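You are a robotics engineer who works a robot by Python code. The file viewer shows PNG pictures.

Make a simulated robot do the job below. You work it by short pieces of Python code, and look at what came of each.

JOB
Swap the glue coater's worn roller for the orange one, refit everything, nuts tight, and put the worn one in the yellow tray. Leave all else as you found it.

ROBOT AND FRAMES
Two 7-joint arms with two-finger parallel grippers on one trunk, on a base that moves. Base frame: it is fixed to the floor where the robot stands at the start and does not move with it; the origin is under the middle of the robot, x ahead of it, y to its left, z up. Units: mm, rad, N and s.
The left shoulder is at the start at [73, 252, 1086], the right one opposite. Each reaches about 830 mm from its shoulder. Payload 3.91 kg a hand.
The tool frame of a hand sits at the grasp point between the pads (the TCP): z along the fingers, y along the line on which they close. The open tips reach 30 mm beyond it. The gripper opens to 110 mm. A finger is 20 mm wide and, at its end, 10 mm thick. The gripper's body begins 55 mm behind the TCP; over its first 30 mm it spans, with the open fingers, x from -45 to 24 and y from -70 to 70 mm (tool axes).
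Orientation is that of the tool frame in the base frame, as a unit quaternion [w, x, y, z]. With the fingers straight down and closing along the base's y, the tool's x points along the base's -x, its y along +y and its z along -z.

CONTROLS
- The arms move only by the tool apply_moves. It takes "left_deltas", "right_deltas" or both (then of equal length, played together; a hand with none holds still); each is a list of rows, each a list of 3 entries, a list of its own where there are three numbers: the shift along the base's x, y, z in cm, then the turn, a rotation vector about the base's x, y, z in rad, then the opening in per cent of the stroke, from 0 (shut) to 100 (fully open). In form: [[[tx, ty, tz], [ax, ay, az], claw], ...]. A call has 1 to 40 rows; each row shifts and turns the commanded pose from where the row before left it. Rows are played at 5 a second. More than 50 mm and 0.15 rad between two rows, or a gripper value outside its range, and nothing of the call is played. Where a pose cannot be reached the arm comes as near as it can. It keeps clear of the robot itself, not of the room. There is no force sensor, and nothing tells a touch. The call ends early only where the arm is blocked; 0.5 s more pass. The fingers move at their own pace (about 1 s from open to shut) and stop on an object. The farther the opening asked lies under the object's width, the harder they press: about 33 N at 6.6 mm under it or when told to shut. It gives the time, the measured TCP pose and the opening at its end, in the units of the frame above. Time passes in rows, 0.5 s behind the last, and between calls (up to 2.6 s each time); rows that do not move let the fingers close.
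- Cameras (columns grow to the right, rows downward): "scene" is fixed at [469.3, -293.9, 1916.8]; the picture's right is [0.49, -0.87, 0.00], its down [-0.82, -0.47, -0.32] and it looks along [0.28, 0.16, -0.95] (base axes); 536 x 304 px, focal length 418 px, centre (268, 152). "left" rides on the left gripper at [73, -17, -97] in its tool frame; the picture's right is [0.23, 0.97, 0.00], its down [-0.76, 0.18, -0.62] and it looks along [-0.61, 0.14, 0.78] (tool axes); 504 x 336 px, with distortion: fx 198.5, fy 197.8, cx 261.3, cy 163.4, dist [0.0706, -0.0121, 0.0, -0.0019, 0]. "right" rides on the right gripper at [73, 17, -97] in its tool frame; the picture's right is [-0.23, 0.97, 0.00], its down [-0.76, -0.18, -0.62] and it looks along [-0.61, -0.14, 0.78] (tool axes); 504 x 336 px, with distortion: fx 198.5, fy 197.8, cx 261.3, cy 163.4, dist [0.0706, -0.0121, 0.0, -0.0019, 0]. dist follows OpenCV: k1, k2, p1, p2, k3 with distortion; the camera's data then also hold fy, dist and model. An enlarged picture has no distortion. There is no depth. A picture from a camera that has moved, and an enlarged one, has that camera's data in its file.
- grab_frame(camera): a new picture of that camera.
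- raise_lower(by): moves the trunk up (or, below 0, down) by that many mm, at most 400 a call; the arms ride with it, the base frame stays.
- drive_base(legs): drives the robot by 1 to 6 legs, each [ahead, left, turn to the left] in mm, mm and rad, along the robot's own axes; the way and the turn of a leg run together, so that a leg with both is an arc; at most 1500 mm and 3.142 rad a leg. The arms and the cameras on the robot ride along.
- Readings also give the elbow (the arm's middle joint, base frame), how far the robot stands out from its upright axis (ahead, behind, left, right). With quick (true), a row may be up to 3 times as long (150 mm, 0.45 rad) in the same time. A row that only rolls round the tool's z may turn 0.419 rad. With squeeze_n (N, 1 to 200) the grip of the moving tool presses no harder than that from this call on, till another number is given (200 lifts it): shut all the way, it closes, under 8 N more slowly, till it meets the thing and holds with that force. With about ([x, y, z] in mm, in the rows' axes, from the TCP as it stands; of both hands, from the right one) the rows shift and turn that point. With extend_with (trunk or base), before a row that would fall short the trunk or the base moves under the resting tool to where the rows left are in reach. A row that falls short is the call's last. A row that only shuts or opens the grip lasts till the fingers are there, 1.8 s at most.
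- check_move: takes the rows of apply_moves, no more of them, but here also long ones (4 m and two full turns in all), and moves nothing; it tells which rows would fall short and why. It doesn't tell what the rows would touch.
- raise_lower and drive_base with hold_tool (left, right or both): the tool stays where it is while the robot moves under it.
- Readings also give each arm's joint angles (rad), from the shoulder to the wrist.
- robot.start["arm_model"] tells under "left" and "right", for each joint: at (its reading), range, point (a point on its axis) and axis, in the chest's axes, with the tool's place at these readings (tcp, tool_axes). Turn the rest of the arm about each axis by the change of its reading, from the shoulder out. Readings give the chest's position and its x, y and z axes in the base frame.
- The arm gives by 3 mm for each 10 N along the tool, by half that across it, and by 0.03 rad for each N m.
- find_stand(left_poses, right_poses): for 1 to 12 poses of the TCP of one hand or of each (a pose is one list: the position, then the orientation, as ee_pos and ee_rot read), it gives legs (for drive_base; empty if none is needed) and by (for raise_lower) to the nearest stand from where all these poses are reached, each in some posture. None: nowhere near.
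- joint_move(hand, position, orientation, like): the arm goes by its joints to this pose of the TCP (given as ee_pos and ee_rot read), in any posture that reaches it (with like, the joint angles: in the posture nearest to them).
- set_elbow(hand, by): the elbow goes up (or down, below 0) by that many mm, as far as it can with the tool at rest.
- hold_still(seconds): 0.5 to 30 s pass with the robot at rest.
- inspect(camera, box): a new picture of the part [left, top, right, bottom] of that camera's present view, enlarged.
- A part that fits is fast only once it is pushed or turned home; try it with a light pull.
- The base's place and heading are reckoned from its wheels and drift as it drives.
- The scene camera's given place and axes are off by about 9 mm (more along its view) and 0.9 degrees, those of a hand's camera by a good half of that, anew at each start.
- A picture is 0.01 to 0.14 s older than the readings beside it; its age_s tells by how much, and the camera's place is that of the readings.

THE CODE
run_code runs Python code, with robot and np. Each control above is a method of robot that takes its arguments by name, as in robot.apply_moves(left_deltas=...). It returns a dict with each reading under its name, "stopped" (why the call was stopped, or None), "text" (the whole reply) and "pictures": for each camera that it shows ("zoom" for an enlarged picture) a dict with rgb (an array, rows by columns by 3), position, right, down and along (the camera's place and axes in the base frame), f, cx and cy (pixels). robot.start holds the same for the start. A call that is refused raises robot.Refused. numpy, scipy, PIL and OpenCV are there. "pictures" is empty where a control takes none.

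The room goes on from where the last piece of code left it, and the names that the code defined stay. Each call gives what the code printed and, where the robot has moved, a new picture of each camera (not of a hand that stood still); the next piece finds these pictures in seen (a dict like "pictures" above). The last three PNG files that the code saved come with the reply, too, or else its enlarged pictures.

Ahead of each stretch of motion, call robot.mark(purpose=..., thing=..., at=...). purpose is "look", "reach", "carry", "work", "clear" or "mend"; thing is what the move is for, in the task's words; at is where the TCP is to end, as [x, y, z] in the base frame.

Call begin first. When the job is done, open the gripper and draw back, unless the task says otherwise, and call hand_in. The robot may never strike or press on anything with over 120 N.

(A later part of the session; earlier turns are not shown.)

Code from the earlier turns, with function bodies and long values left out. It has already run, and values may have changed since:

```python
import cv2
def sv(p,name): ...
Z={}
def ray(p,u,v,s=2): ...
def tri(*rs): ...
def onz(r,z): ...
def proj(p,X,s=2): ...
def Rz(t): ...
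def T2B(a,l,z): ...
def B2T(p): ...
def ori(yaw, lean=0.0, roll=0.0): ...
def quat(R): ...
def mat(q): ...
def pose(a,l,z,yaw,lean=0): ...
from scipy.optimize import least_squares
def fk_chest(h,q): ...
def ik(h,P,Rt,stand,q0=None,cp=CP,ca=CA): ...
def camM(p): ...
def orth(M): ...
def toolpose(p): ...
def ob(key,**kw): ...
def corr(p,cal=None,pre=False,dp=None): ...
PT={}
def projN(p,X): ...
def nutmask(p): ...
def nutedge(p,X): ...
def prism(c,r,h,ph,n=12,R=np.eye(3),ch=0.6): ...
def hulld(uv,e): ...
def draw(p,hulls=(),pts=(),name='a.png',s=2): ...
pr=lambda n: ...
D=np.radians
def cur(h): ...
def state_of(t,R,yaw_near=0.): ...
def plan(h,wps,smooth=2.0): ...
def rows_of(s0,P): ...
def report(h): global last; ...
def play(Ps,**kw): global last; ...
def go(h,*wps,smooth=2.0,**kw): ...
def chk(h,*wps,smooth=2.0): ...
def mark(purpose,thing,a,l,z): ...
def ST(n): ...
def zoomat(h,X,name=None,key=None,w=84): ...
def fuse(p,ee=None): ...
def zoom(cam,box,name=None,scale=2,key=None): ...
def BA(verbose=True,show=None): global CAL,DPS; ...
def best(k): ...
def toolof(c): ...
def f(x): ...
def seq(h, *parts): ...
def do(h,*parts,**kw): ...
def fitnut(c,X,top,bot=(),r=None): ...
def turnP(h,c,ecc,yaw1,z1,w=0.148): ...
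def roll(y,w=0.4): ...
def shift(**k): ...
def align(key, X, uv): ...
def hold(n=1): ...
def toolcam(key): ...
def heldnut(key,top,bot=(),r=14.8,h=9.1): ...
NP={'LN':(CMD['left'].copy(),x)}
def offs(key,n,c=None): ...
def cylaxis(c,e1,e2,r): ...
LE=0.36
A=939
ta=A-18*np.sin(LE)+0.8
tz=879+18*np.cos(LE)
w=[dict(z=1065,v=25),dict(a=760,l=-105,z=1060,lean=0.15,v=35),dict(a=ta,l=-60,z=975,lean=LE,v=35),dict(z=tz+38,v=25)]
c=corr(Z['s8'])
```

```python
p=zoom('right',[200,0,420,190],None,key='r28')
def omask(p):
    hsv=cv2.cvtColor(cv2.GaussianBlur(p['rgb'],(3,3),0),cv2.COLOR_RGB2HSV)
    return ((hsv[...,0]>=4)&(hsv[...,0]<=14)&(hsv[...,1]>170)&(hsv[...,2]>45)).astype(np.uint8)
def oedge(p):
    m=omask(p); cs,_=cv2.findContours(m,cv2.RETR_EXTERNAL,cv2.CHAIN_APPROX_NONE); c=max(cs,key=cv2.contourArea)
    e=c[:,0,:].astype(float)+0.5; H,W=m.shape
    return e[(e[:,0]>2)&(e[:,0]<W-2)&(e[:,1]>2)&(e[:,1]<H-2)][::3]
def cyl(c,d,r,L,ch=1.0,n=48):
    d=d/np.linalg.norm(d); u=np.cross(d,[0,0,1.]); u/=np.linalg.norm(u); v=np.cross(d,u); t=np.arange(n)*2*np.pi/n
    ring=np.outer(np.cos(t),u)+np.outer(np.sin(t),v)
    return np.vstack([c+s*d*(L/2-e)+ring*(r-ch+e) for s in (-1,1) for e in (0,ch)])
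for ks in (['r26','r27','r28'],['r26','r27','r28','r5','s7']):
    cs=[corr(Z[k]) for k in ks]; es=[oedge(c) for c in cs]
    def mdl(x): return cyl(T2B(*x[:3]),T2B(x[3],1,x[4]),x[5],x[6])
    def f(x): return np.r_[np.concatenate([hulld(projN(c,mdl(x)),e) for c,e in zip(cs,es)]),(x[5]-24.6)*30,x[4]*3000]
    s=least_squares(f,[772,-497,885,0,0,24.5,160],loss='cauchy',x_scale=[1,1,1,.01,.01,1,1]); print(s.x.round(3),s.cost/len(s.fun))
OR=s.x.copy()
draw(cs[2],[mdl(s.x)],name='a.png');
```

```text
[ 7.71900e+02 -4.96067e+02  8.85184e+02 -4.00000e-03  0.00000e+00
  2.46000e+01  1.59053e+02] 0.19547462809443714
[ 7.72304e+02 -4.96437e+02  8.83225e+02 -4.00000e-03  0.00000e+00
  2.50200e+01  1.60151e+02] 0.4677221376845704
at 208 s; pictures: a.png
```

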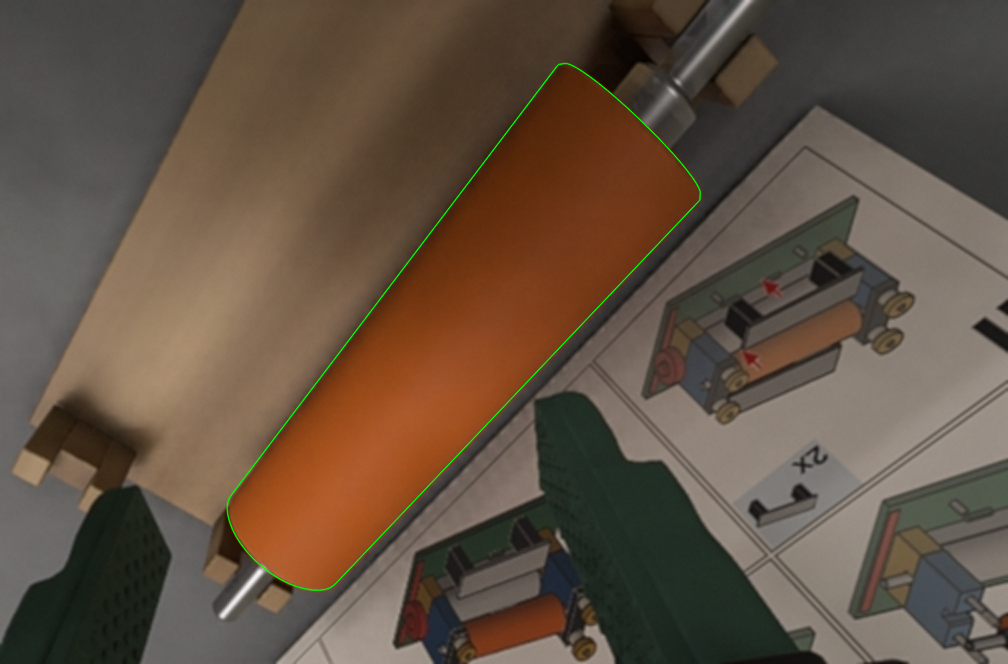

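```python
mark('clear','worn roller',830,20,1010)
do('left',shift(dz=1.5),('op',56),hold(1))
wl=[dict(da=-55*np.sin(LE),dz=55*np.cos(LE),v=15),dict(a=830,l=20,z=1010,lean=0,yaw=D(135),op=100)]
wr=[dict(a=773.5,l=-491.7,z=958,yaw=D(-89.7),op=65),dict(z=900.2,v=15)]
chk('left',*wl); chk('right',*wr)
mark('reach','orange roller',773.5,-491.7,900)
play({'left':plan('left',wl),'right':plan('right',wr)})
zoom('right',[150,0,400,215],'a.png',key='r29')
zoom('scene',[100,20,260,110],'b.png',key='s9');
```

```text
left at [931.6 -59.5 895.2] yaw 90.5 err [-1.85  0.5   0.2 ] [ 0.0006 -0.0018  0.0033] ee-cam [-0.3  0.1  0.2] open 56.1 q [2.142, 0.031, -1.773, 0.534, -1.564, 1.187, -1.026] t 209.9
12 every row is in reach
13 every row is in reach
left at [ 828.1   20.3 1010.5] yaw 135.1 err [-1.89  0.3   0.49] [ 0.0019 -0.0033 -0.0031] ee-cam [0.3 0.4 0.1] open 99.5 q [2.375, 0.358, -1.745, 0.96, -1.316, 1.653, -0.188] t 213.1
right at [ 773.2 -491.9  900.3] yaw -89.6 err [-0.34 -0.22  0.08] [ 0.0013 -0.0029 -0.0019] ee-cam [-0.4 -1.1 -1.7] open 65.3 q [2.129, 0.785, -1.602, 1.382, -1.552, 1.562, -0.984] t 213.1
at 213 s; pictures: scene, right, left, a.png, b.png
```

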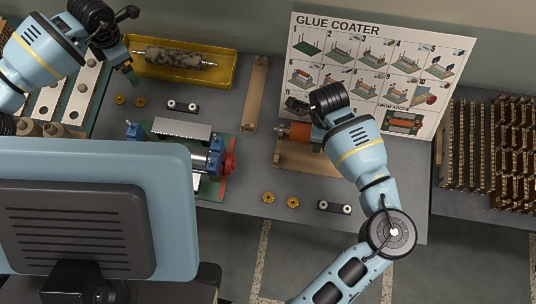

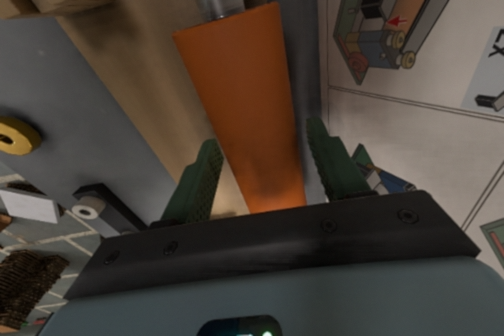

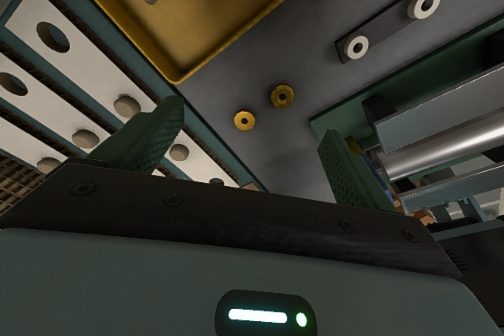

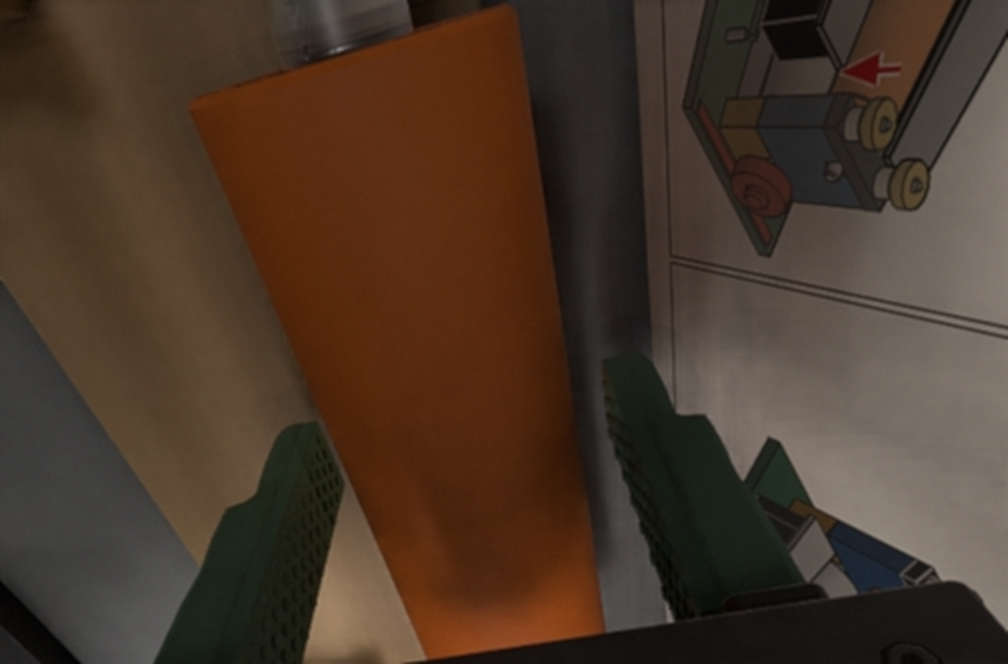

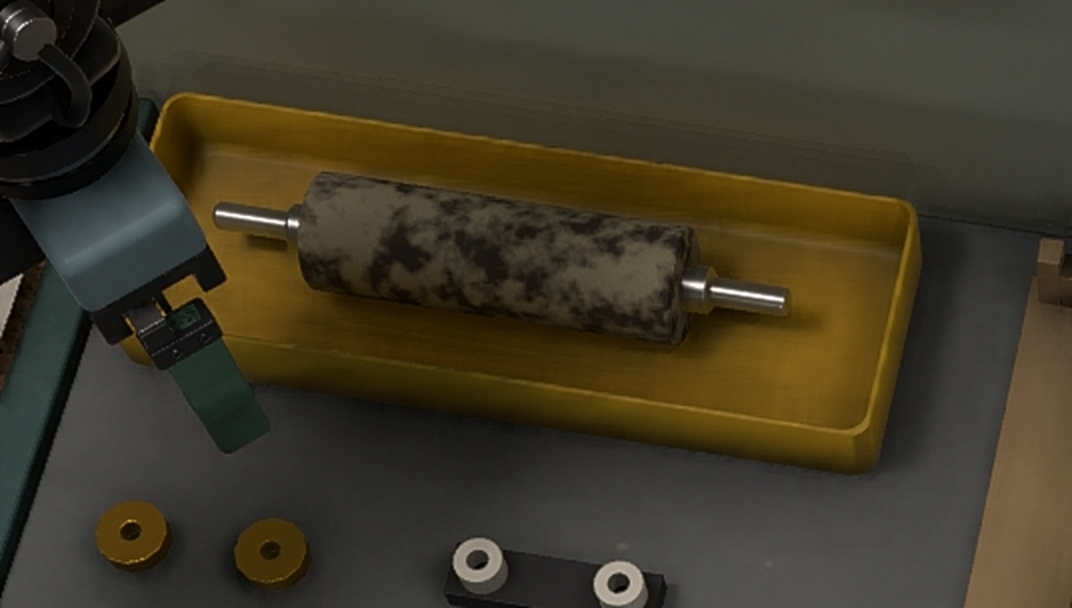

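```python
def heldroller(key,name=None):
    c=toolcam(key); e=oedge(Z[key]); e=e[e[:,1]<290]
    def mdl(x): return cyl(np.array(x[:3]),np.array([1,x[3],x[4]]),25,160)
    s=least_squares(lambda x: hulld(projN(c,mdl(x)),e),[-5,0,16,0,0],loss='cauchy',x_scale=[1,1,1,.01,.01]); print('roller in tool',s.x.round(3),round(s.cost/len(s.fun),2))
    if name: draw(c,[mdl(s.x)],name=name)
    return s.x
x=heldroller('r29')
mark('carry','orange roller',650,-138,977)
do('right',shift(da=float(x[1]),dz=float(16-x[2])*0.5),hold(1),('op',0),hold(1))
zoom('right',[150,0,400,215],None,key='r30'); x=heldroller('r30')
tl=-142.8-x[0]
w=[dict(dz=25,v=12),dict(a=750,l=-470,z=1000,v=35),dict(a=690,l=-400,z=1078),dict(a=650.7,l=tl+0.3,z=1078),dict(z=1003,v=22)]
chk('right',*w)
go('right',*w)
zoom('right',[150,0,400,215],None,key='r31'); x=heldroller('r31','a.png')
zoom('right',[210,160,350,235],'b.png',key='r32')
zoom('scene',[115,100,245,180],'c.png',key='s10');
```

```text
roller in tool [-4.9350e+00 -8.6000e-02  1.7243e+01  5.0000e-03 -7.0000e-03] 0.19
right at [ 771.9 -491.2  899.3] yaw -89.6 err [-1.48  0.47 -0.3 ] [ 0.0025 -0.0042 -0.0001] ee-cam [ 0.9 -1.2 -1.3] open 48.6 q [2.128, 0.785, -1.602, 1.382, -1.552, 1.56, -0.984] t 214.4
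roller in tool [-4.8760e+00 -1.5700e-01  1.6256e+01  2.0000e-03 -5.0000e-03] 0.34
20 every row is in reach
right at [ 650.8 -137.5 1000.7] yaw -89.7 err [ 0.09  0.11 -2.26] [ 0.0007 -0.0044  0.0018] ee-cam [-0.6  0.5  0.2] open 48.6 q [2.379, 0.12, -1.587, 1.515, -1.302, 1.604, -0.183] t 218.9
roller in tool [-4.6220e+00 -4.7000e-02  1.5939e+01  1.0000e-03  1.1000e-02] 0.64
at 219 s; pictures: scene, right, a.png, b.png, c.png
```

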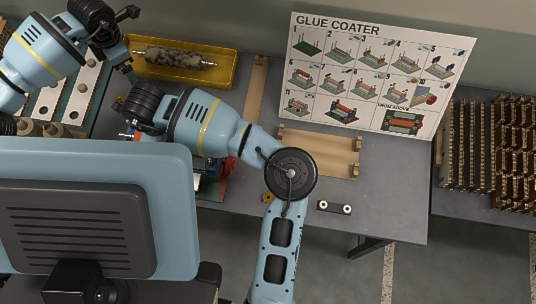

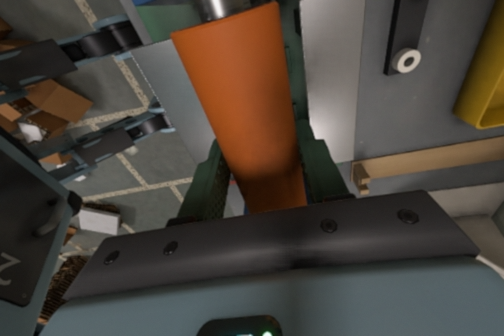

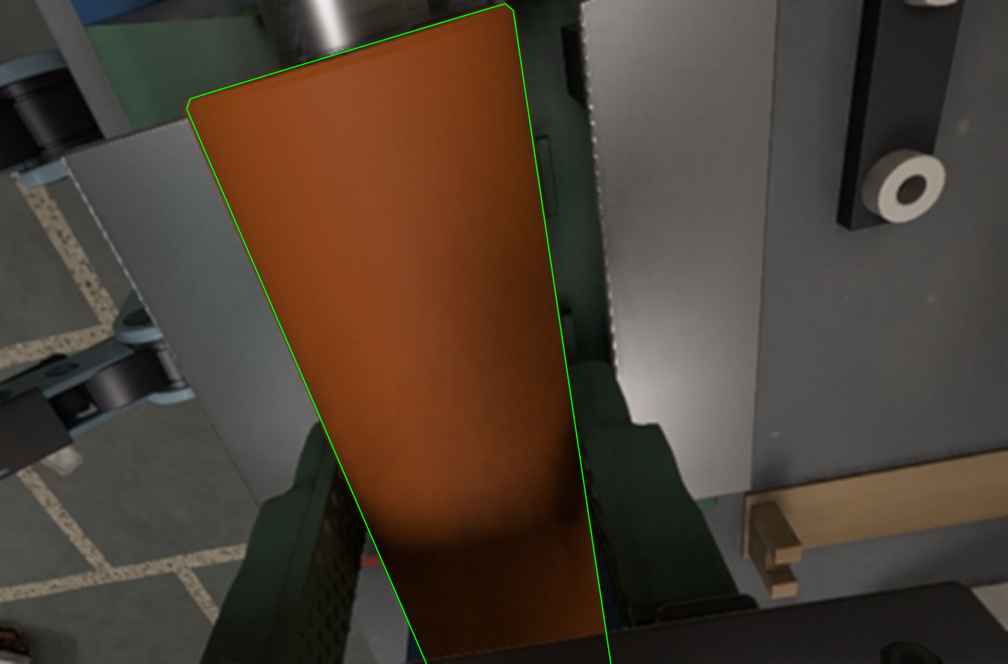

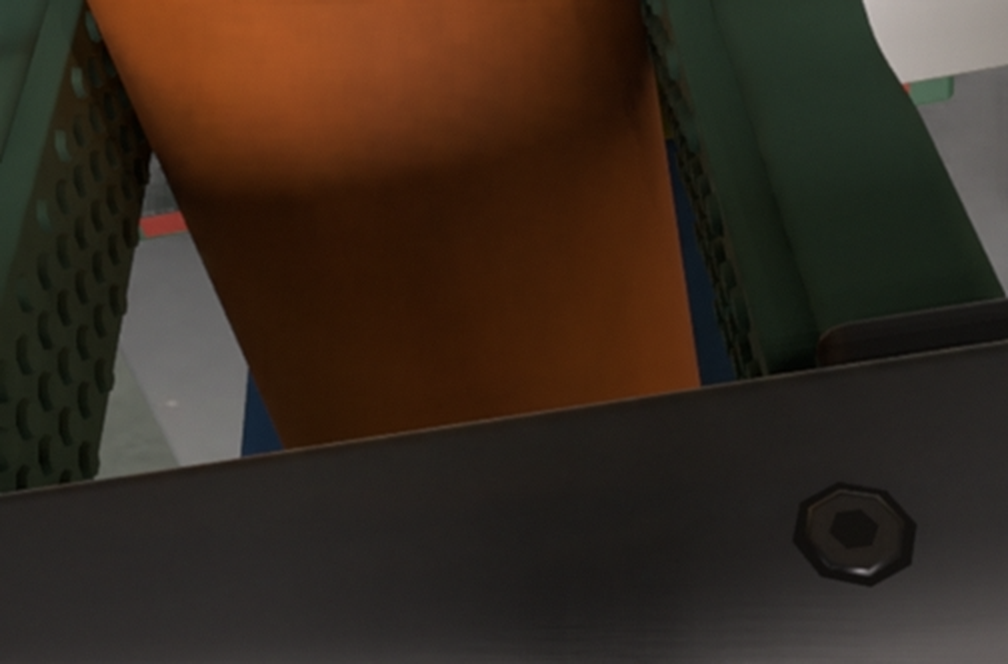

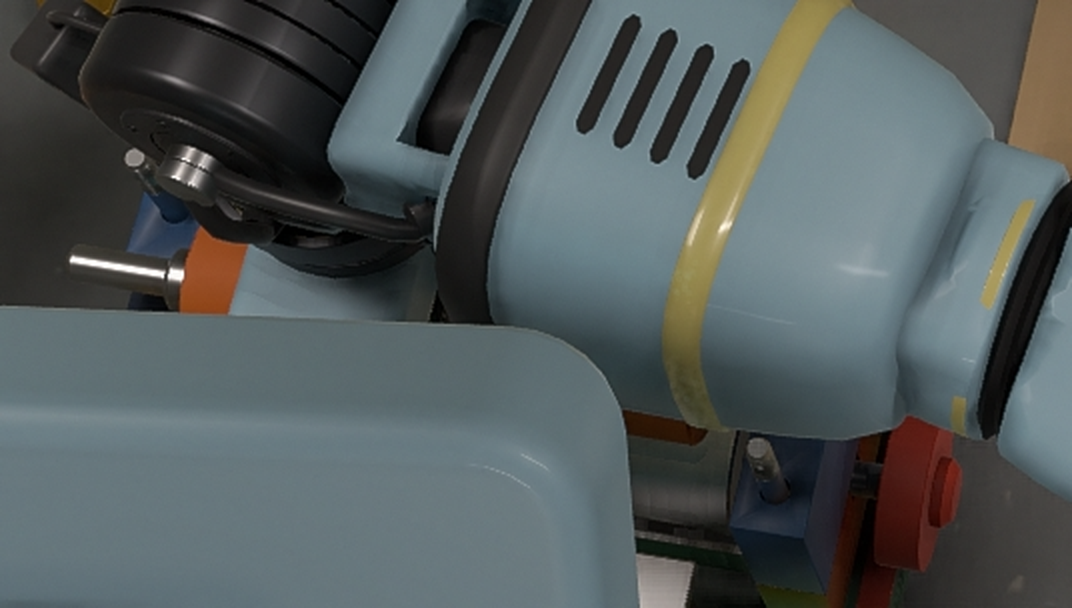

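```python
Z['s10']['cam']='scene'
c=corr(Z['r31']); t,R=toolof(c); C=t+R@x[:3]; d=R@np.array([1,x[3],x[4]])
print('centre',B2T(C).round(1),'left end',B2T(C+124.3*d).round(1),'right end',B2T(C-124.3*d).round(1))
cs=corr(Z['s10']); print('scene: left end',proj(cs,C+124.3*d).round(1),'LF',proj(cs,PT['LF']).round(1),'RN',proj(cs,PT['RN']).round(1))
print('per mm l',(proj(cs,C+124.3*d+T2B(0,1,0))-proj(cs,C+124.3*d)).round(2),'per mm a',(proj(cs,C+124.3*d+T2B(1,0,0))-proj(cs,C+124.3*d)).round(2))
p=zoom('right',[130,0,220,60],None,key='r33'); c=corr(p)
pts=[PT['blueLni'],PT['blueLni']+[0,0,65],PT['blueLni']+[0,0,30],PT['blueLni']+T2B(20,0,0),PT['blueLni']-[0,0,40]]
draw(c,pts=pts,name='a.png')
p=zoom('scene',[115,112,155,142],None,key='s11'); p['cam']='scene'
draw(corr(p),pts=[C+124.3*d,C+92*d,PT['LF']],name='b.png');
```

```text
centre [ 650.4 -141.9  984.9] left end [649.8 -17.6 983.6] right end [ 651.1 -266.2  986.1]
scene: left end [ 73.8 265.4] LF [135.1 157.7] RN [756.8 447.5]
per mm l [-3.07 -0.51] per mm a [ 0.92 -2.91]
at 219 s; pictures: a.png, b.png
```

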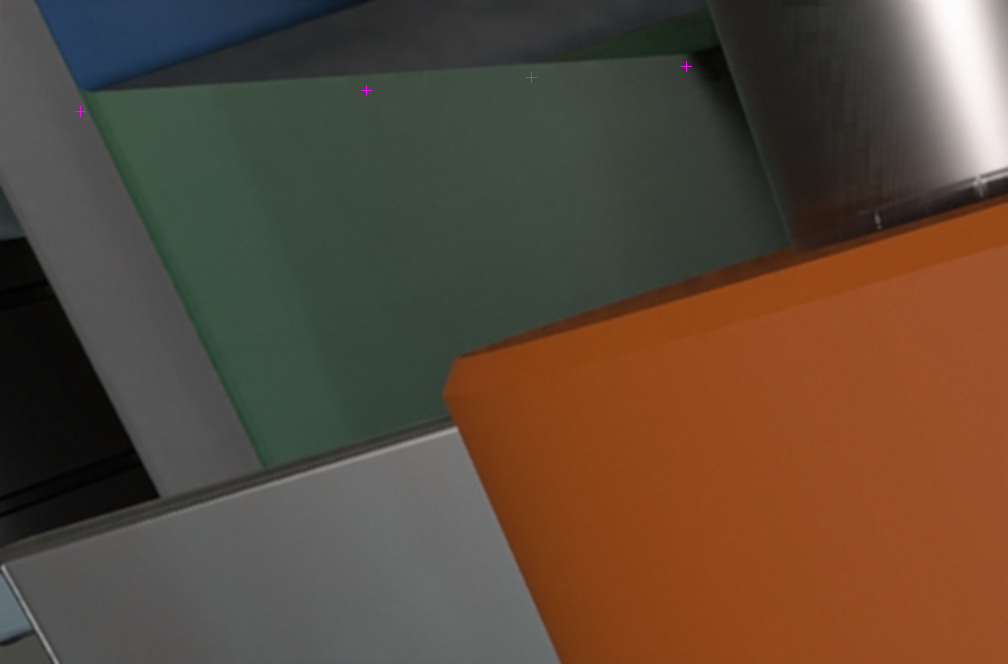

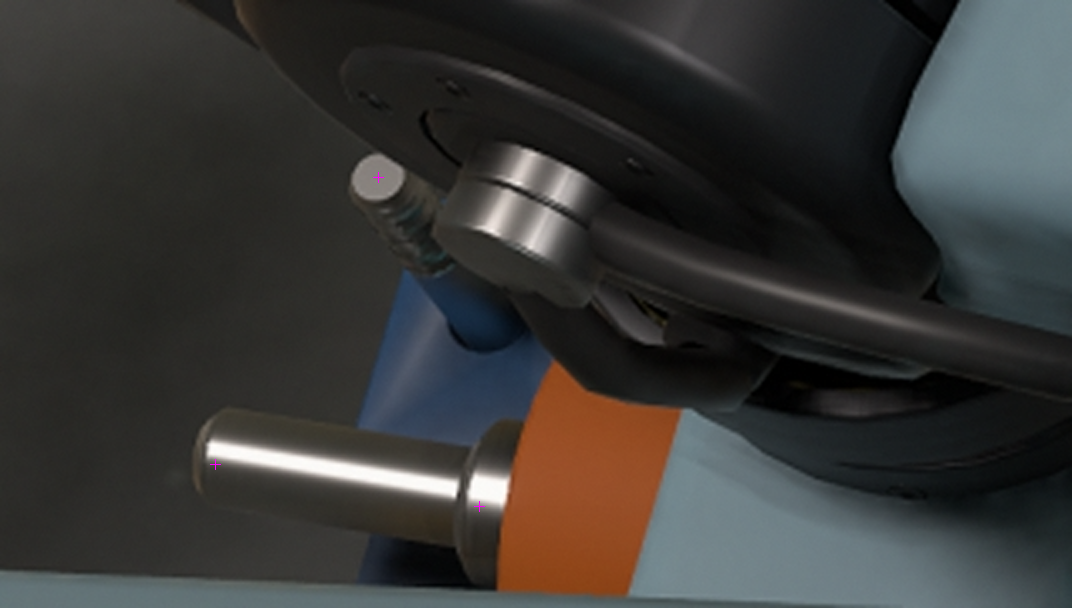

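```python
go('right',dict(da=-0.7,z=994,v=6),dict(z=976.5,v=4))
zoom('right',[150,0,400,215],None,key='r34'); x=heldroller('r34','a.png')
c=corr(Z['r34']); t,R=toolof(c); C=t+R@x[:3]; d=R@np.array([1,x[3],x[4]])
print('centre',B2T(C).round(1),'left end',B2T(C+124.3*d).round(1),'right end',B2T(C-124.3*d).round(1))
zoom('scene',[115,112,235,180],'b.png',key='s12');
```

```text
right at [ 648.8 -137.2  975.2] yaw -89.7 err [-1.19  0.47 -1.31] [ 0.0001 -0.0036  0.0023] ee-cam [ 0.5 -2.2 -0.1] open 48.6 q [2.34, 0.127, -1.611, 1.548, -1.339, 1.566, -0.166] t 220.6
roller in tool [-4.6900e+00 -2.9400e-01  1.5962e+01  1.0000e-03  1.1000e-02] 0.62
centre [ 648.7 -142.9  959.2] left end [648.2 -18.6 958. ] right end [ 649.2 -267.2  960.3]
at 221 s; pictures: scene, right, a.png, b.png
```

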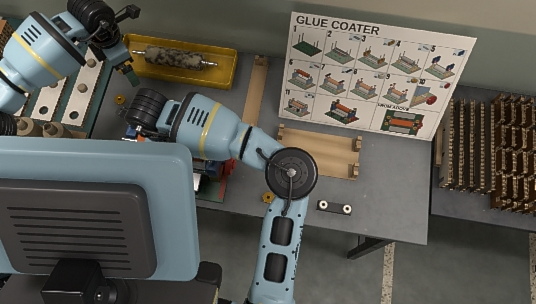

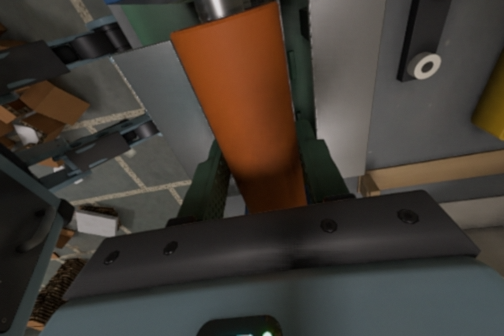

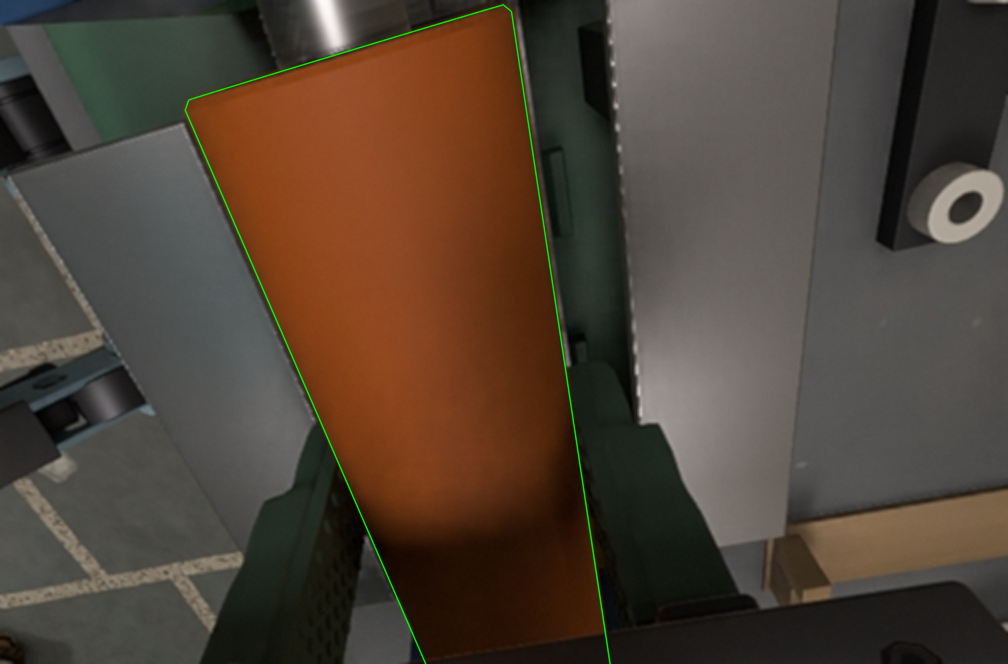

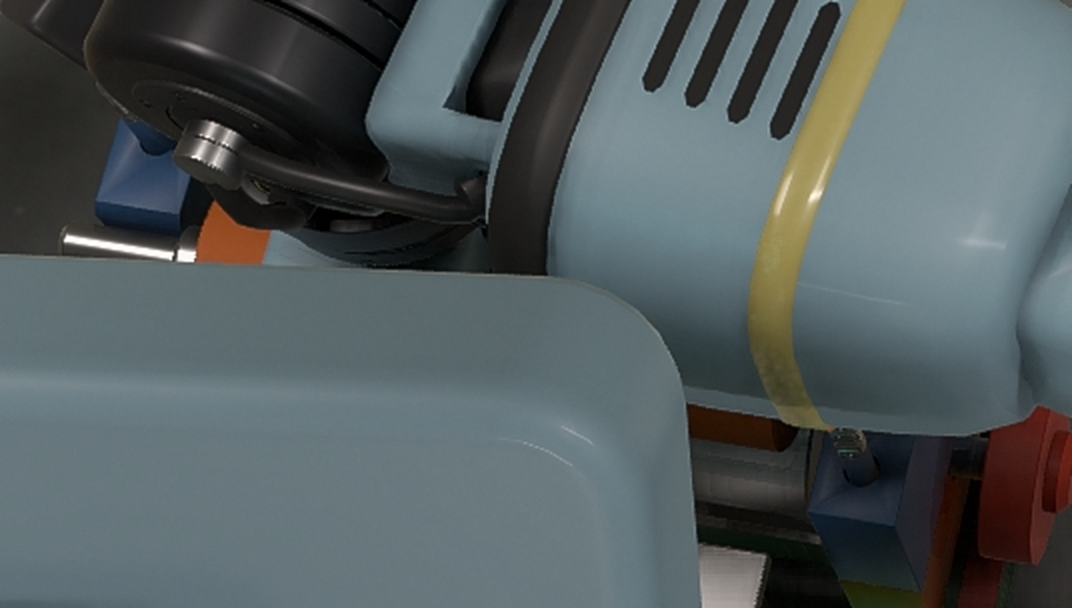

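```python
mark('work','orange roller',650.8,-137.6,974)
do('right',shift(da=0.8,dz=-2.5),hold(2))
mark('clear','orange roller',595,-560,905)
do('right',shift(dz=1.5),('op',66),hold(1))
zoom('right',[150,0,400,215],None,key='r35'); x=heldroller('r35')
c=corr(Z['r35']); t,R=toolof(c); C=t+R@x[:3]; d=R@np.array([1,x[3],x[4]])
print('centre',B2T(C).round(1),'left end',B2T(C+124.3*d).round(1),'right end',B2T(C-124.3*d).round(1))
```

```text
right at [ 650.  -138.1  974.7] yaw -89.7 err [-0.77 -0.43  0.7 ] [ 0.0007 -0.0024 -0.0008] ee-cam [ 0.4  0.3 -0.3] open 48.6 q [2.339, 0.126, -1.613, 1.543, -1.34, 1.567, -0.169] t 221.3
right at [ 650.1 -138.   974.8] yaw -89.7 err [-0.73 -0.42 -0.72] [ 0.0006 -0.0019 -0.0007] ee-cam [ 0.4  0.4 -0.4] open 65.8 q [2.339, 0.126, -1.613, 1.543, -1.34, 1.567, -0.168] t 222.2
roller in tool [-4.8490e+00 -1.8200e-01  1.6385e+01 -1.0000e-03  5.0000e-03] 0.57
centre [ 650.1 -142.7  958.2] left end [649.  -18.4 957.4] right end [ 651.1 -267.   959.1]
at 222 s; pictures: scene, right, 337_zoom.png
```

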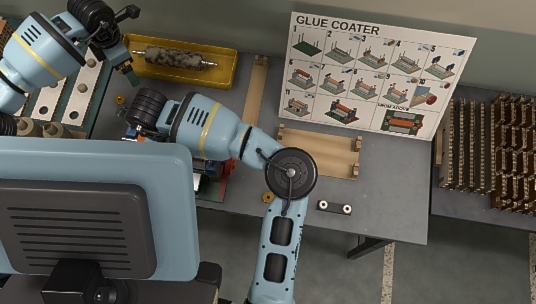

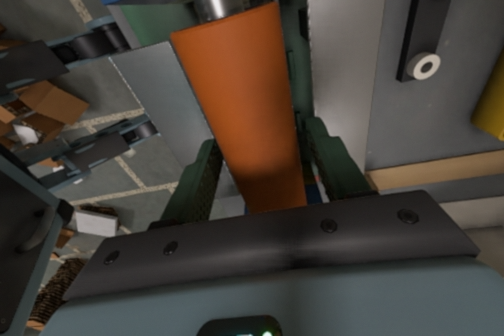

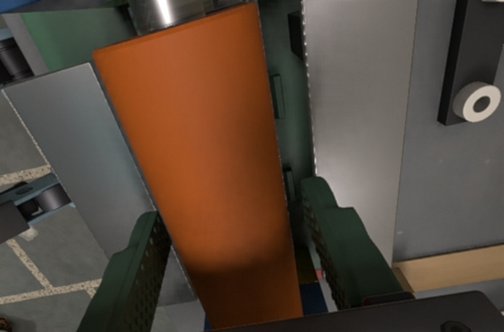

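```python
sR=NP['BR'][0]; sL=NP['BL'][0]
wr=[dict(z=1062,v=25),dict(a=620,l=-380,z=1065,yaw=D(-45),op=100),dict(a=sR[0],l=sR[1],z=950,yaw=sR[3]),dict(z=sR[2],v=15)]
wl=[dict(n=7),dict(a=sL[0]+0.5,l=sL[1]+0.4,z=950,yaw=sL[3],op=100),dict(z=sL[2],v=15)]
chk('left',*wl); chk('right',*wr)
mark('reach','right bar with its spacers',*sR[:3])
play({'left':plan('left',wl),'right':plan('right',wr)})
zoom('right',[160,90,360,210],'a.png',key='r36')
zoom('left',[160,80,360,200],'b.png',key='l40')
zoom('scene',[115,112,235,180],'c.png',key='s13');
```

```text
20 left hand would fall short: row 18, 19, 20 (row 18: the arm would meet the other arm; short by 7.0 mm and 0.0 rad; another posture of the arm reaches the last pose; with extend_with the robot looks for a place from which the rows are in reach)
22 every row is in reach
left at [ 802.2 -111.2  882.5] yaw 180.7 err [-0.32  0.43 -1.07] [ 0.0031  0.0011 -0.0007] ee-cam [-1.4 -0.1  0.6] open 99.5 q [2.211, 0.152, -1.827, 1.04, -1.358, 1.417, 0.871] t 227.0
right at [ 594.9 -561.   884.1] yaw 0.4 err [-0.11 -0.95 -0.1 ] [-0.0012 -0.0004 -0.0021] ee-cam [-1.5 -1.7 -1.9] open 99.6 q [2.026, 1.358, -1.525, 2.089, -1.602, 1.553, -2.423] t 227.0
at 227 s; pictures: scene, right, left, a.png, b.png, c.png
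```

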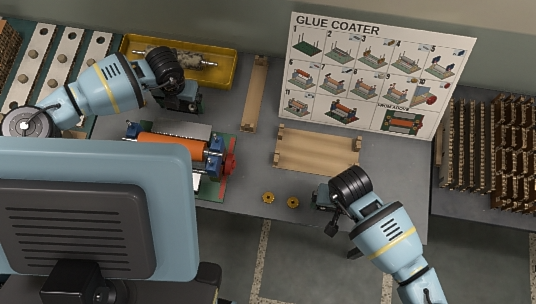

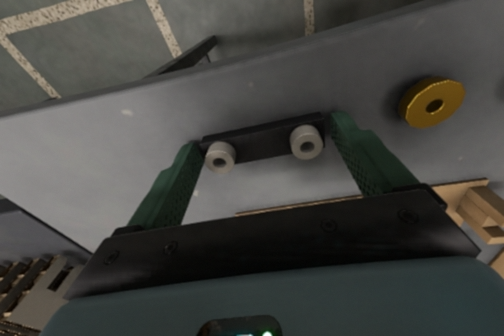

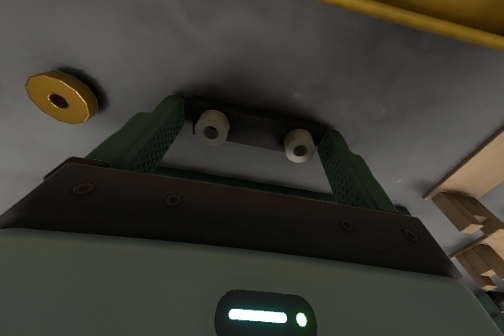

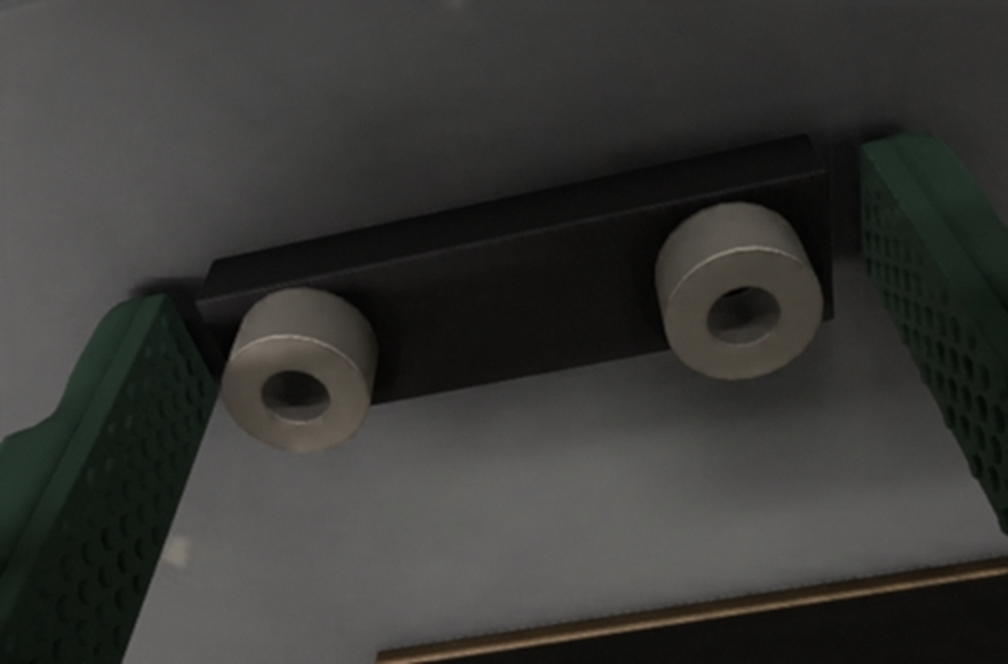

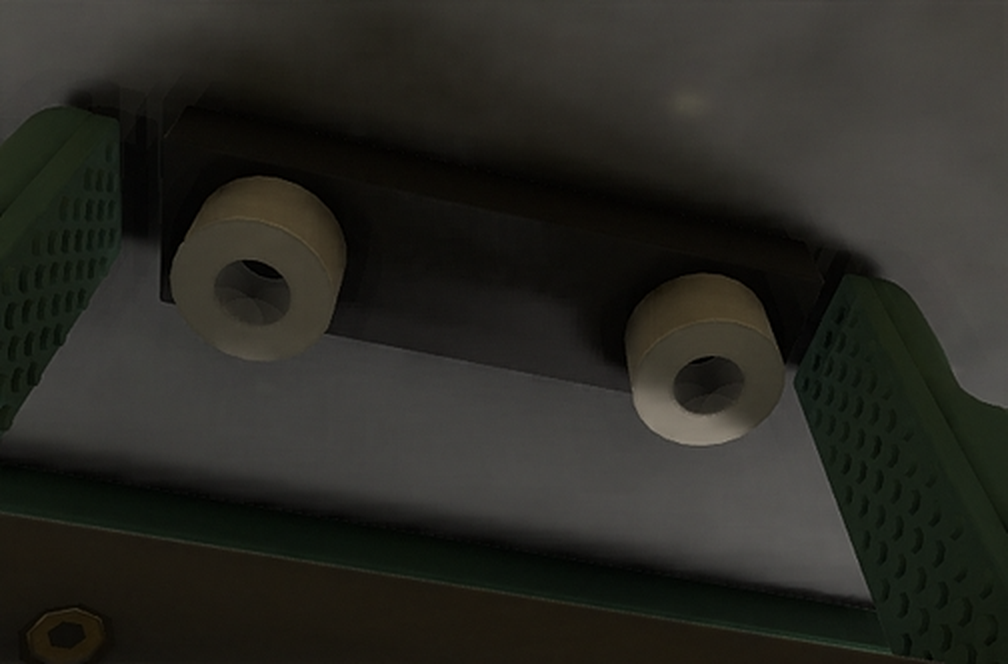

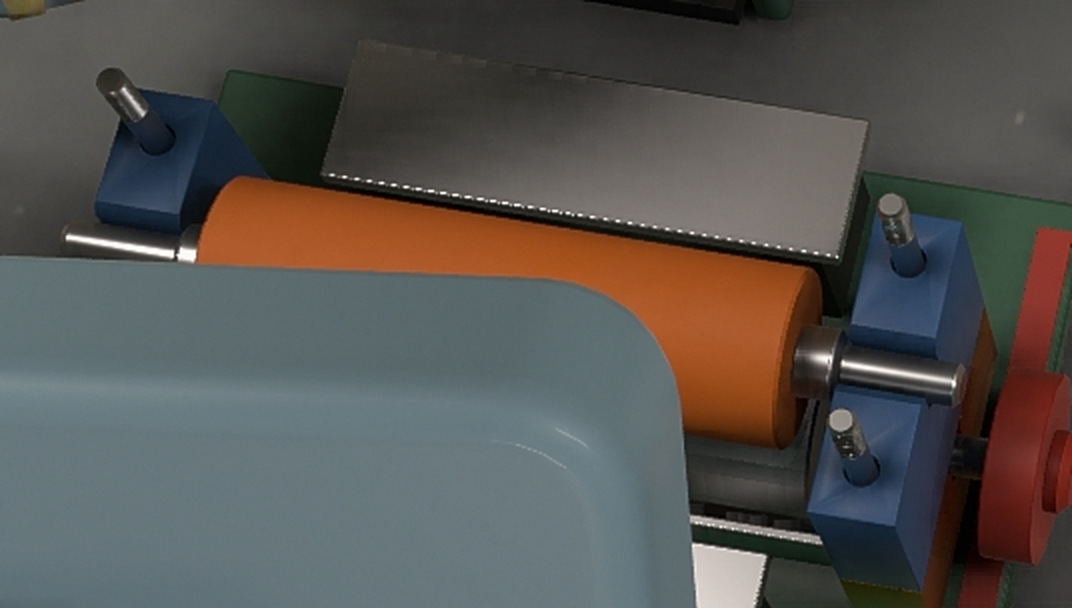

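```python
mark('carry','left bar with its spacers',649.5,-39,1002)
do('left',shift(dl=-1.1,da=0.3),hold(1),('op',0),hold(1))
zoom('left',[160,80,360,200],'a.png',key='l41')
a,l=650.2,-38.4
w=[dict(dz=12,v=6),dict(z=985,v=22),dict(a=745,l=-72,z=1080,yaw=D(135),v=25,w=0.12),dict(a=a,l=l,z=1082,yaw=D(90.45),v=25,w=0.12)]
chk('left',*w)
go('left',*w)
p=zoom('left',[160,70,360,190],'b.png',key='l42')
print({n:proj(corr(p),PT[n]).round().tolist() for n in ('LF','LN')})
```

```text
left at [ 801.4 -112.3  883.4] yaw 180.7 err [-1.41  0.45 -0.17] [0.0036 0.0007 0.0011] ee-cam [ 0.2 -1.  -0.1] open 87.1 q [2.21, 0.147, -1.827, 1.033, -1.358, 1.419, 0.871] t 228.1
22 every row is in reach
left at [ 649.   -37.6 1082.1] yaw 90.5 err [-1.18  0.85  0.05] [ 0.0005  0.002  -0.0002] ee-cam [-1.5 -0.7  0.4] open 87.1 q [2.491, 0.572, -1.513, 1.752, -1.199, 1.768, -0.333] t 232.8
{'LF': [314.0, 158.0], 'LN': [650.0, 232.0]}
at 233 s; pictures: scene, left, a.png, b.png
```

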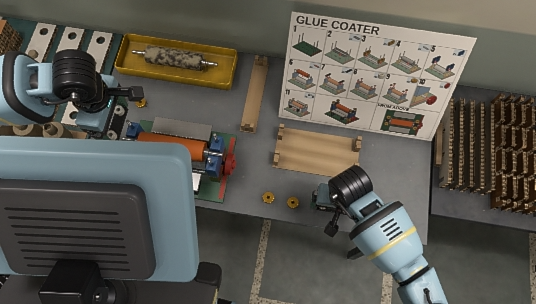

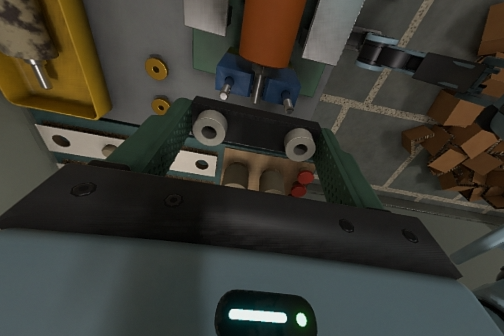

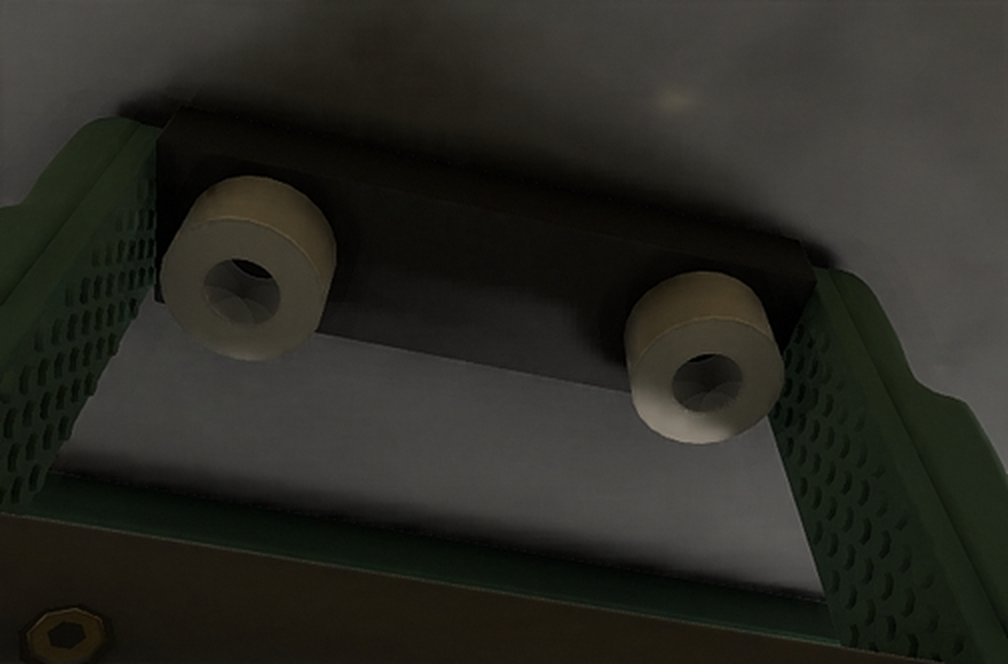

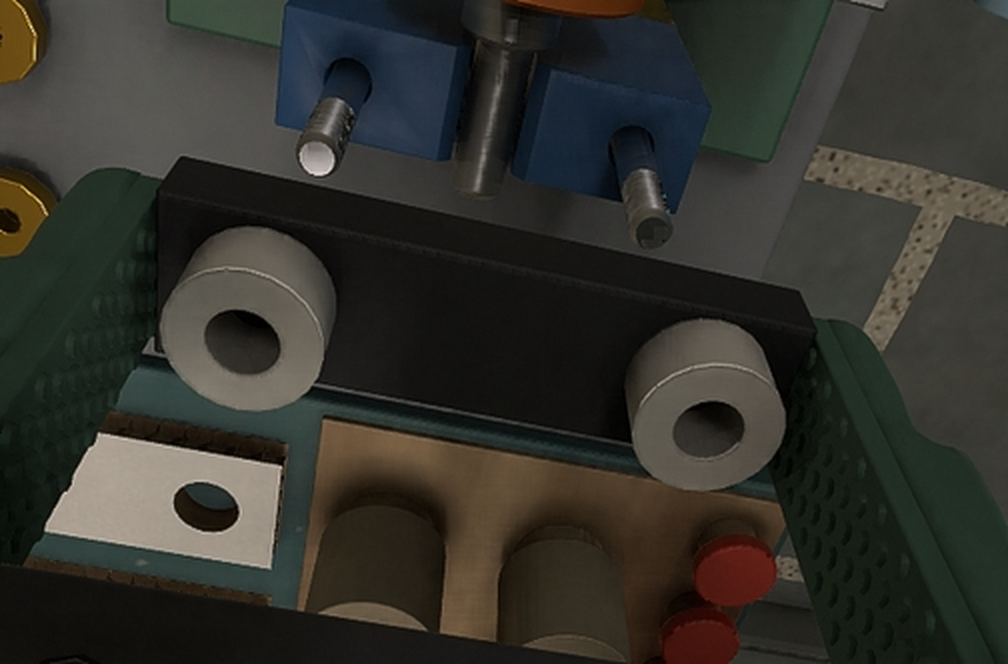

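```python
def toolpt(c,uv,z):
    o,d=ray(c,*uv); return o+d*(z-o[2])/d[2]
def baralign(key,studs,corners,spacers,ztop):
    # studs: {name:uv}; corners: top corners on the camera side; ztop: bar top in tool z
    c=corr(Z[key]); ct=toolcam(key); t,R=toolof(c)
    S={n:R.T@(onz(ray(c,*uv),PT[n][2])-t) for n,uv in studs.items()}
    down=R.T@np.array([0,0,-1.])
    S={n:s+down*(ztop+11-s[2])/down[2] for n,s in S.items()}
    cs=np.array([toolpt(ct,uv,ztop) for uv in corners]); cs=cs[np.argsort(cs[:,1])]
    u=(cs[1]-cs[0]); L=np.linalg.norm(u); u/=L; mid=cs.mean(0)-11.75*np.array([u[1],-u[0],0])
    H=np.array([mid-30*u,mid+30*u]); Ss=np.array(sorted(S.values(),key=lambda s:s[1]))
    sp=np.array(sorted([toolpt(ct,uv,ztop-12) for uv in spacers],key=lambda s:s[1]))
    print('bar len',round(L,1),'holes',H[:,:2].round(2).tolist(),'spacers',sp[:,:2].round(2).tolist(),'studs',Ss[:,:2].round(2).tolist())
    e=(Ss-H)[:,:2]; dw=B2T(R@np.r_[e.mean(0),0]); 
    dyaw=(e[1,0]-e[0,0])/60
    print('stud-hole',e.round(2).tolist(),'move a,l',dw[:2].round(2),'dyaw',round(dyaw,4)); return dw[:2],dyaw
ct=toolcam('l30'); print([toolpt(ct,uv,22.3).round(2) for uv in [(157,146),(812,281)]])
dw,dy=baralign('l42',dict(LF=(317,158),LN=(651,231)),[(157,191),(813,325)],[(241,341),(708,430)],22.0)
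```

```text
[array([ 10.9 , -43.64,  22.3 ]), array([11.26, 42.97, 22.3 ])]
bar len 86.2 holes [[0.06, -30.41], [0.47, 29.59]] spacers [[0.24, -30.15], [0.45, 30.12]] studs [[-0.17, -30.39], [-0.04, 29.23]]
stud-hole [[-0.23, 0.02], [-0.51, -0.36]] move a,l [0.16 0.37] dyaw -0.0047
at 233 s; pictures: none, as the robot has not moved
```

```python
go('left',dict(da=0.3,dl=0.1,z=1049,v=14),dict(z=1037,v=3.5))
zoom('left',[160,80,360,200],'a.png',key='l43');
```

```text
left at [ 649.3  -38.1 1036.4] yaw 90.5 err [-1.19  0.2  -0.61] [ 0.0011  0.0017 -0.001 ] ee-cam [-0.2  0.2  0.6] open 87.1 q [2.445, 0.595, -1.567, 1.819, -1.251, 1.688, -0.316] t 234.7
at 235 s; pictures: scene, left, a.png
```

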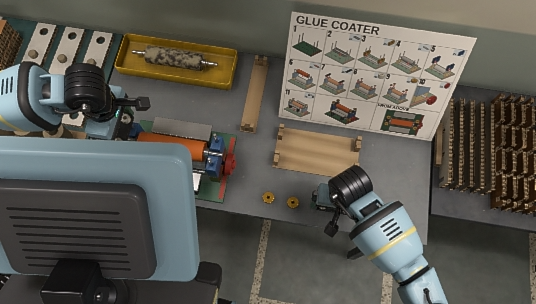

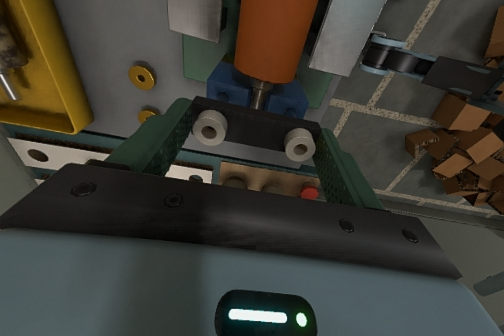

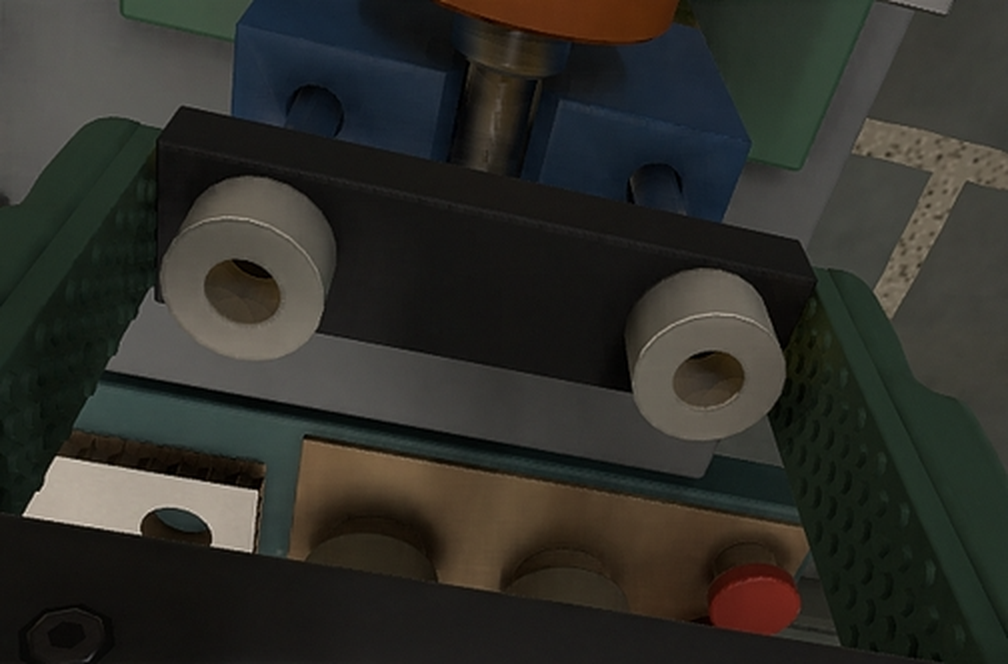

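```python
go('left',dict(z=1026,v=3),dict(z=1008,v=7),dict(z=1000.5,v=4))
zoom('left',[160,80,360,200],'a.png',key='l44');
```

```text
left at [ 649.3  -37.2 1002.2] yaw 90.6 err [-1.2   1.15  1.66] [ 0.0025 -0.0004 -0.002 ] ee-cam [-0.9 -0.2  1.3] open 87.1 q [2.384, 0.607, -1.593, 1.859, -1.314, 1.635, -0.3] t 237.0
at 237 s; pictures: scene, left, a.png
```

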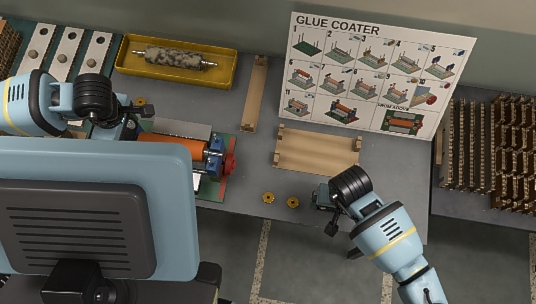

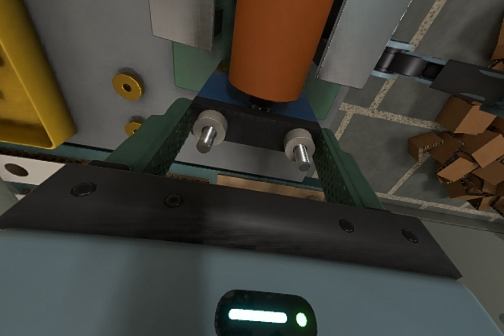

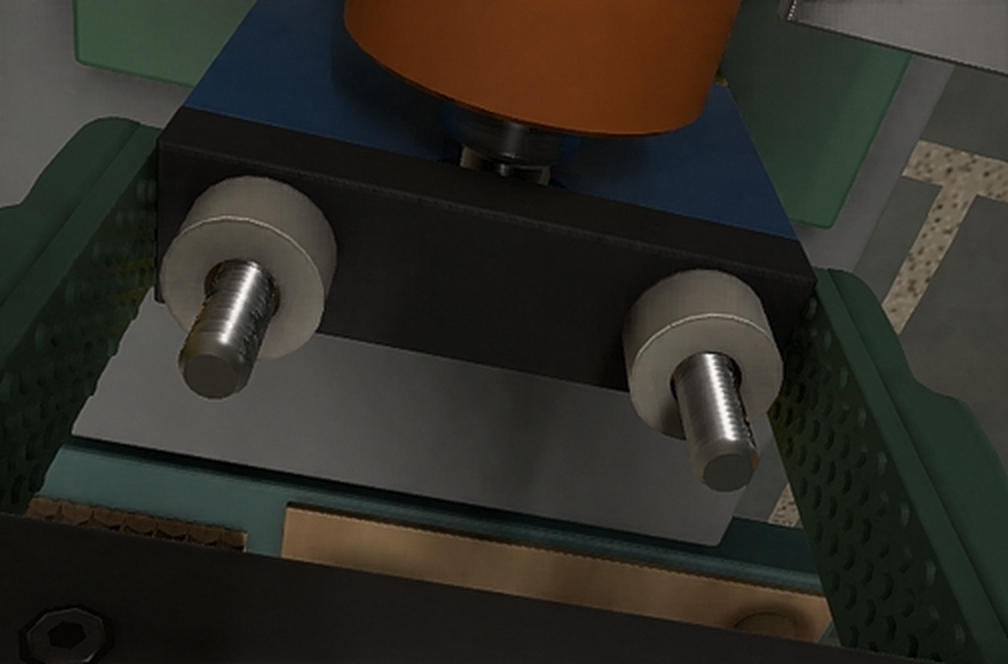

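```python
mark('clear','left bar with its spacers',796,7,887)
play({'left':seq('left',shift(dz=1.2),('op',100),hold(1)),'right':seq('right',shift(dl=0.55),hold(1),('op',0),hold(1))})
zoom('right',[160,90,360,210],None,key='r37')
wl=[dict(z=1052,v=18),dict(a=740,l=-10,z=1045,yaw=D(140),op=60),dict(a=796,l=7,z=945,yaw=D(182),op=40),dict(z=887,v=18)]
a,l=651.0,-246.6
wr=[dict(dz=12,v=6),dict(z=965,v=22),dict(a=625,l=-390,z=1080,yaw=D(-45),v=28,w=0.12),dict(a=a,l=l,z=1082,yaw=D(-89.6),v=28,w=0.12)]
chk('left',*wl); chk('right',*wr)
mark('carry','right bar with its spacers',a,l,1002)
play({'left':plan('left',wl),'right':plan('right',wr)})
p=zoom('right',[160,75,360,195],'a.png',key='r38')
print({n:proj(corr(p),PT[n]).round().tolist() for n in ('RF','RN')})
p=zoomat('left',T2B(795,7,860),'b.png','l45',w=110)
```

```text
left at [ 649.3  -37.1 1002.2] yaw 90.6 err [-1.2   1.23  0.46] [ 0.0026 -0.0005 -0.0021] ee-cam [-0.9 -0.3  1.3] open 100.5 q [2.384, 0.607, -1.593, 1.859, -1.314, 1.635, -0.3] t 238.5
right at [ 594.4 -559.5  884.7] yaw 0.4 err [-0.65 -0.07  0.49] [-0.0016 -0.0008 -0.0032] ee-cam [-0.6 -0.8 -0.6] open 87.3 q [2.072, 1.358, -1.569, 2.091, -1.595, 1.546, -2.417] t 238.5
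20 every row is in reach
22 every row is in reach
left at [795.2   8.2 889.2] yaw 181.9 err [-0.78  1.25  2.21] [-0.0021  0.0001 -0.0011] ee-cam [-0.3 -0.  -0.1] open 39.9 q [2.232, 0.459, -1.82, 1.258, -1.4, 1.424, 0.806] t 243.3
right at [ 652.  -248.3 1080.3] yaw -89.5 err [ 0.95 -1.74 -1.7 ] [ 0.0012 -0.0018 -0.0009] ee-cam [-1.3 -0.1 -1.4] open 87.3 q [2.545, 0.408, -1.588, 1.655, -1.154, 1.693, -0.316] t 243.3
{'RF': [673.0, 196.0], 'RN': [343.0, 270.0]}
at 243 s; pictures: scene, right, left, a.png, b.png
```

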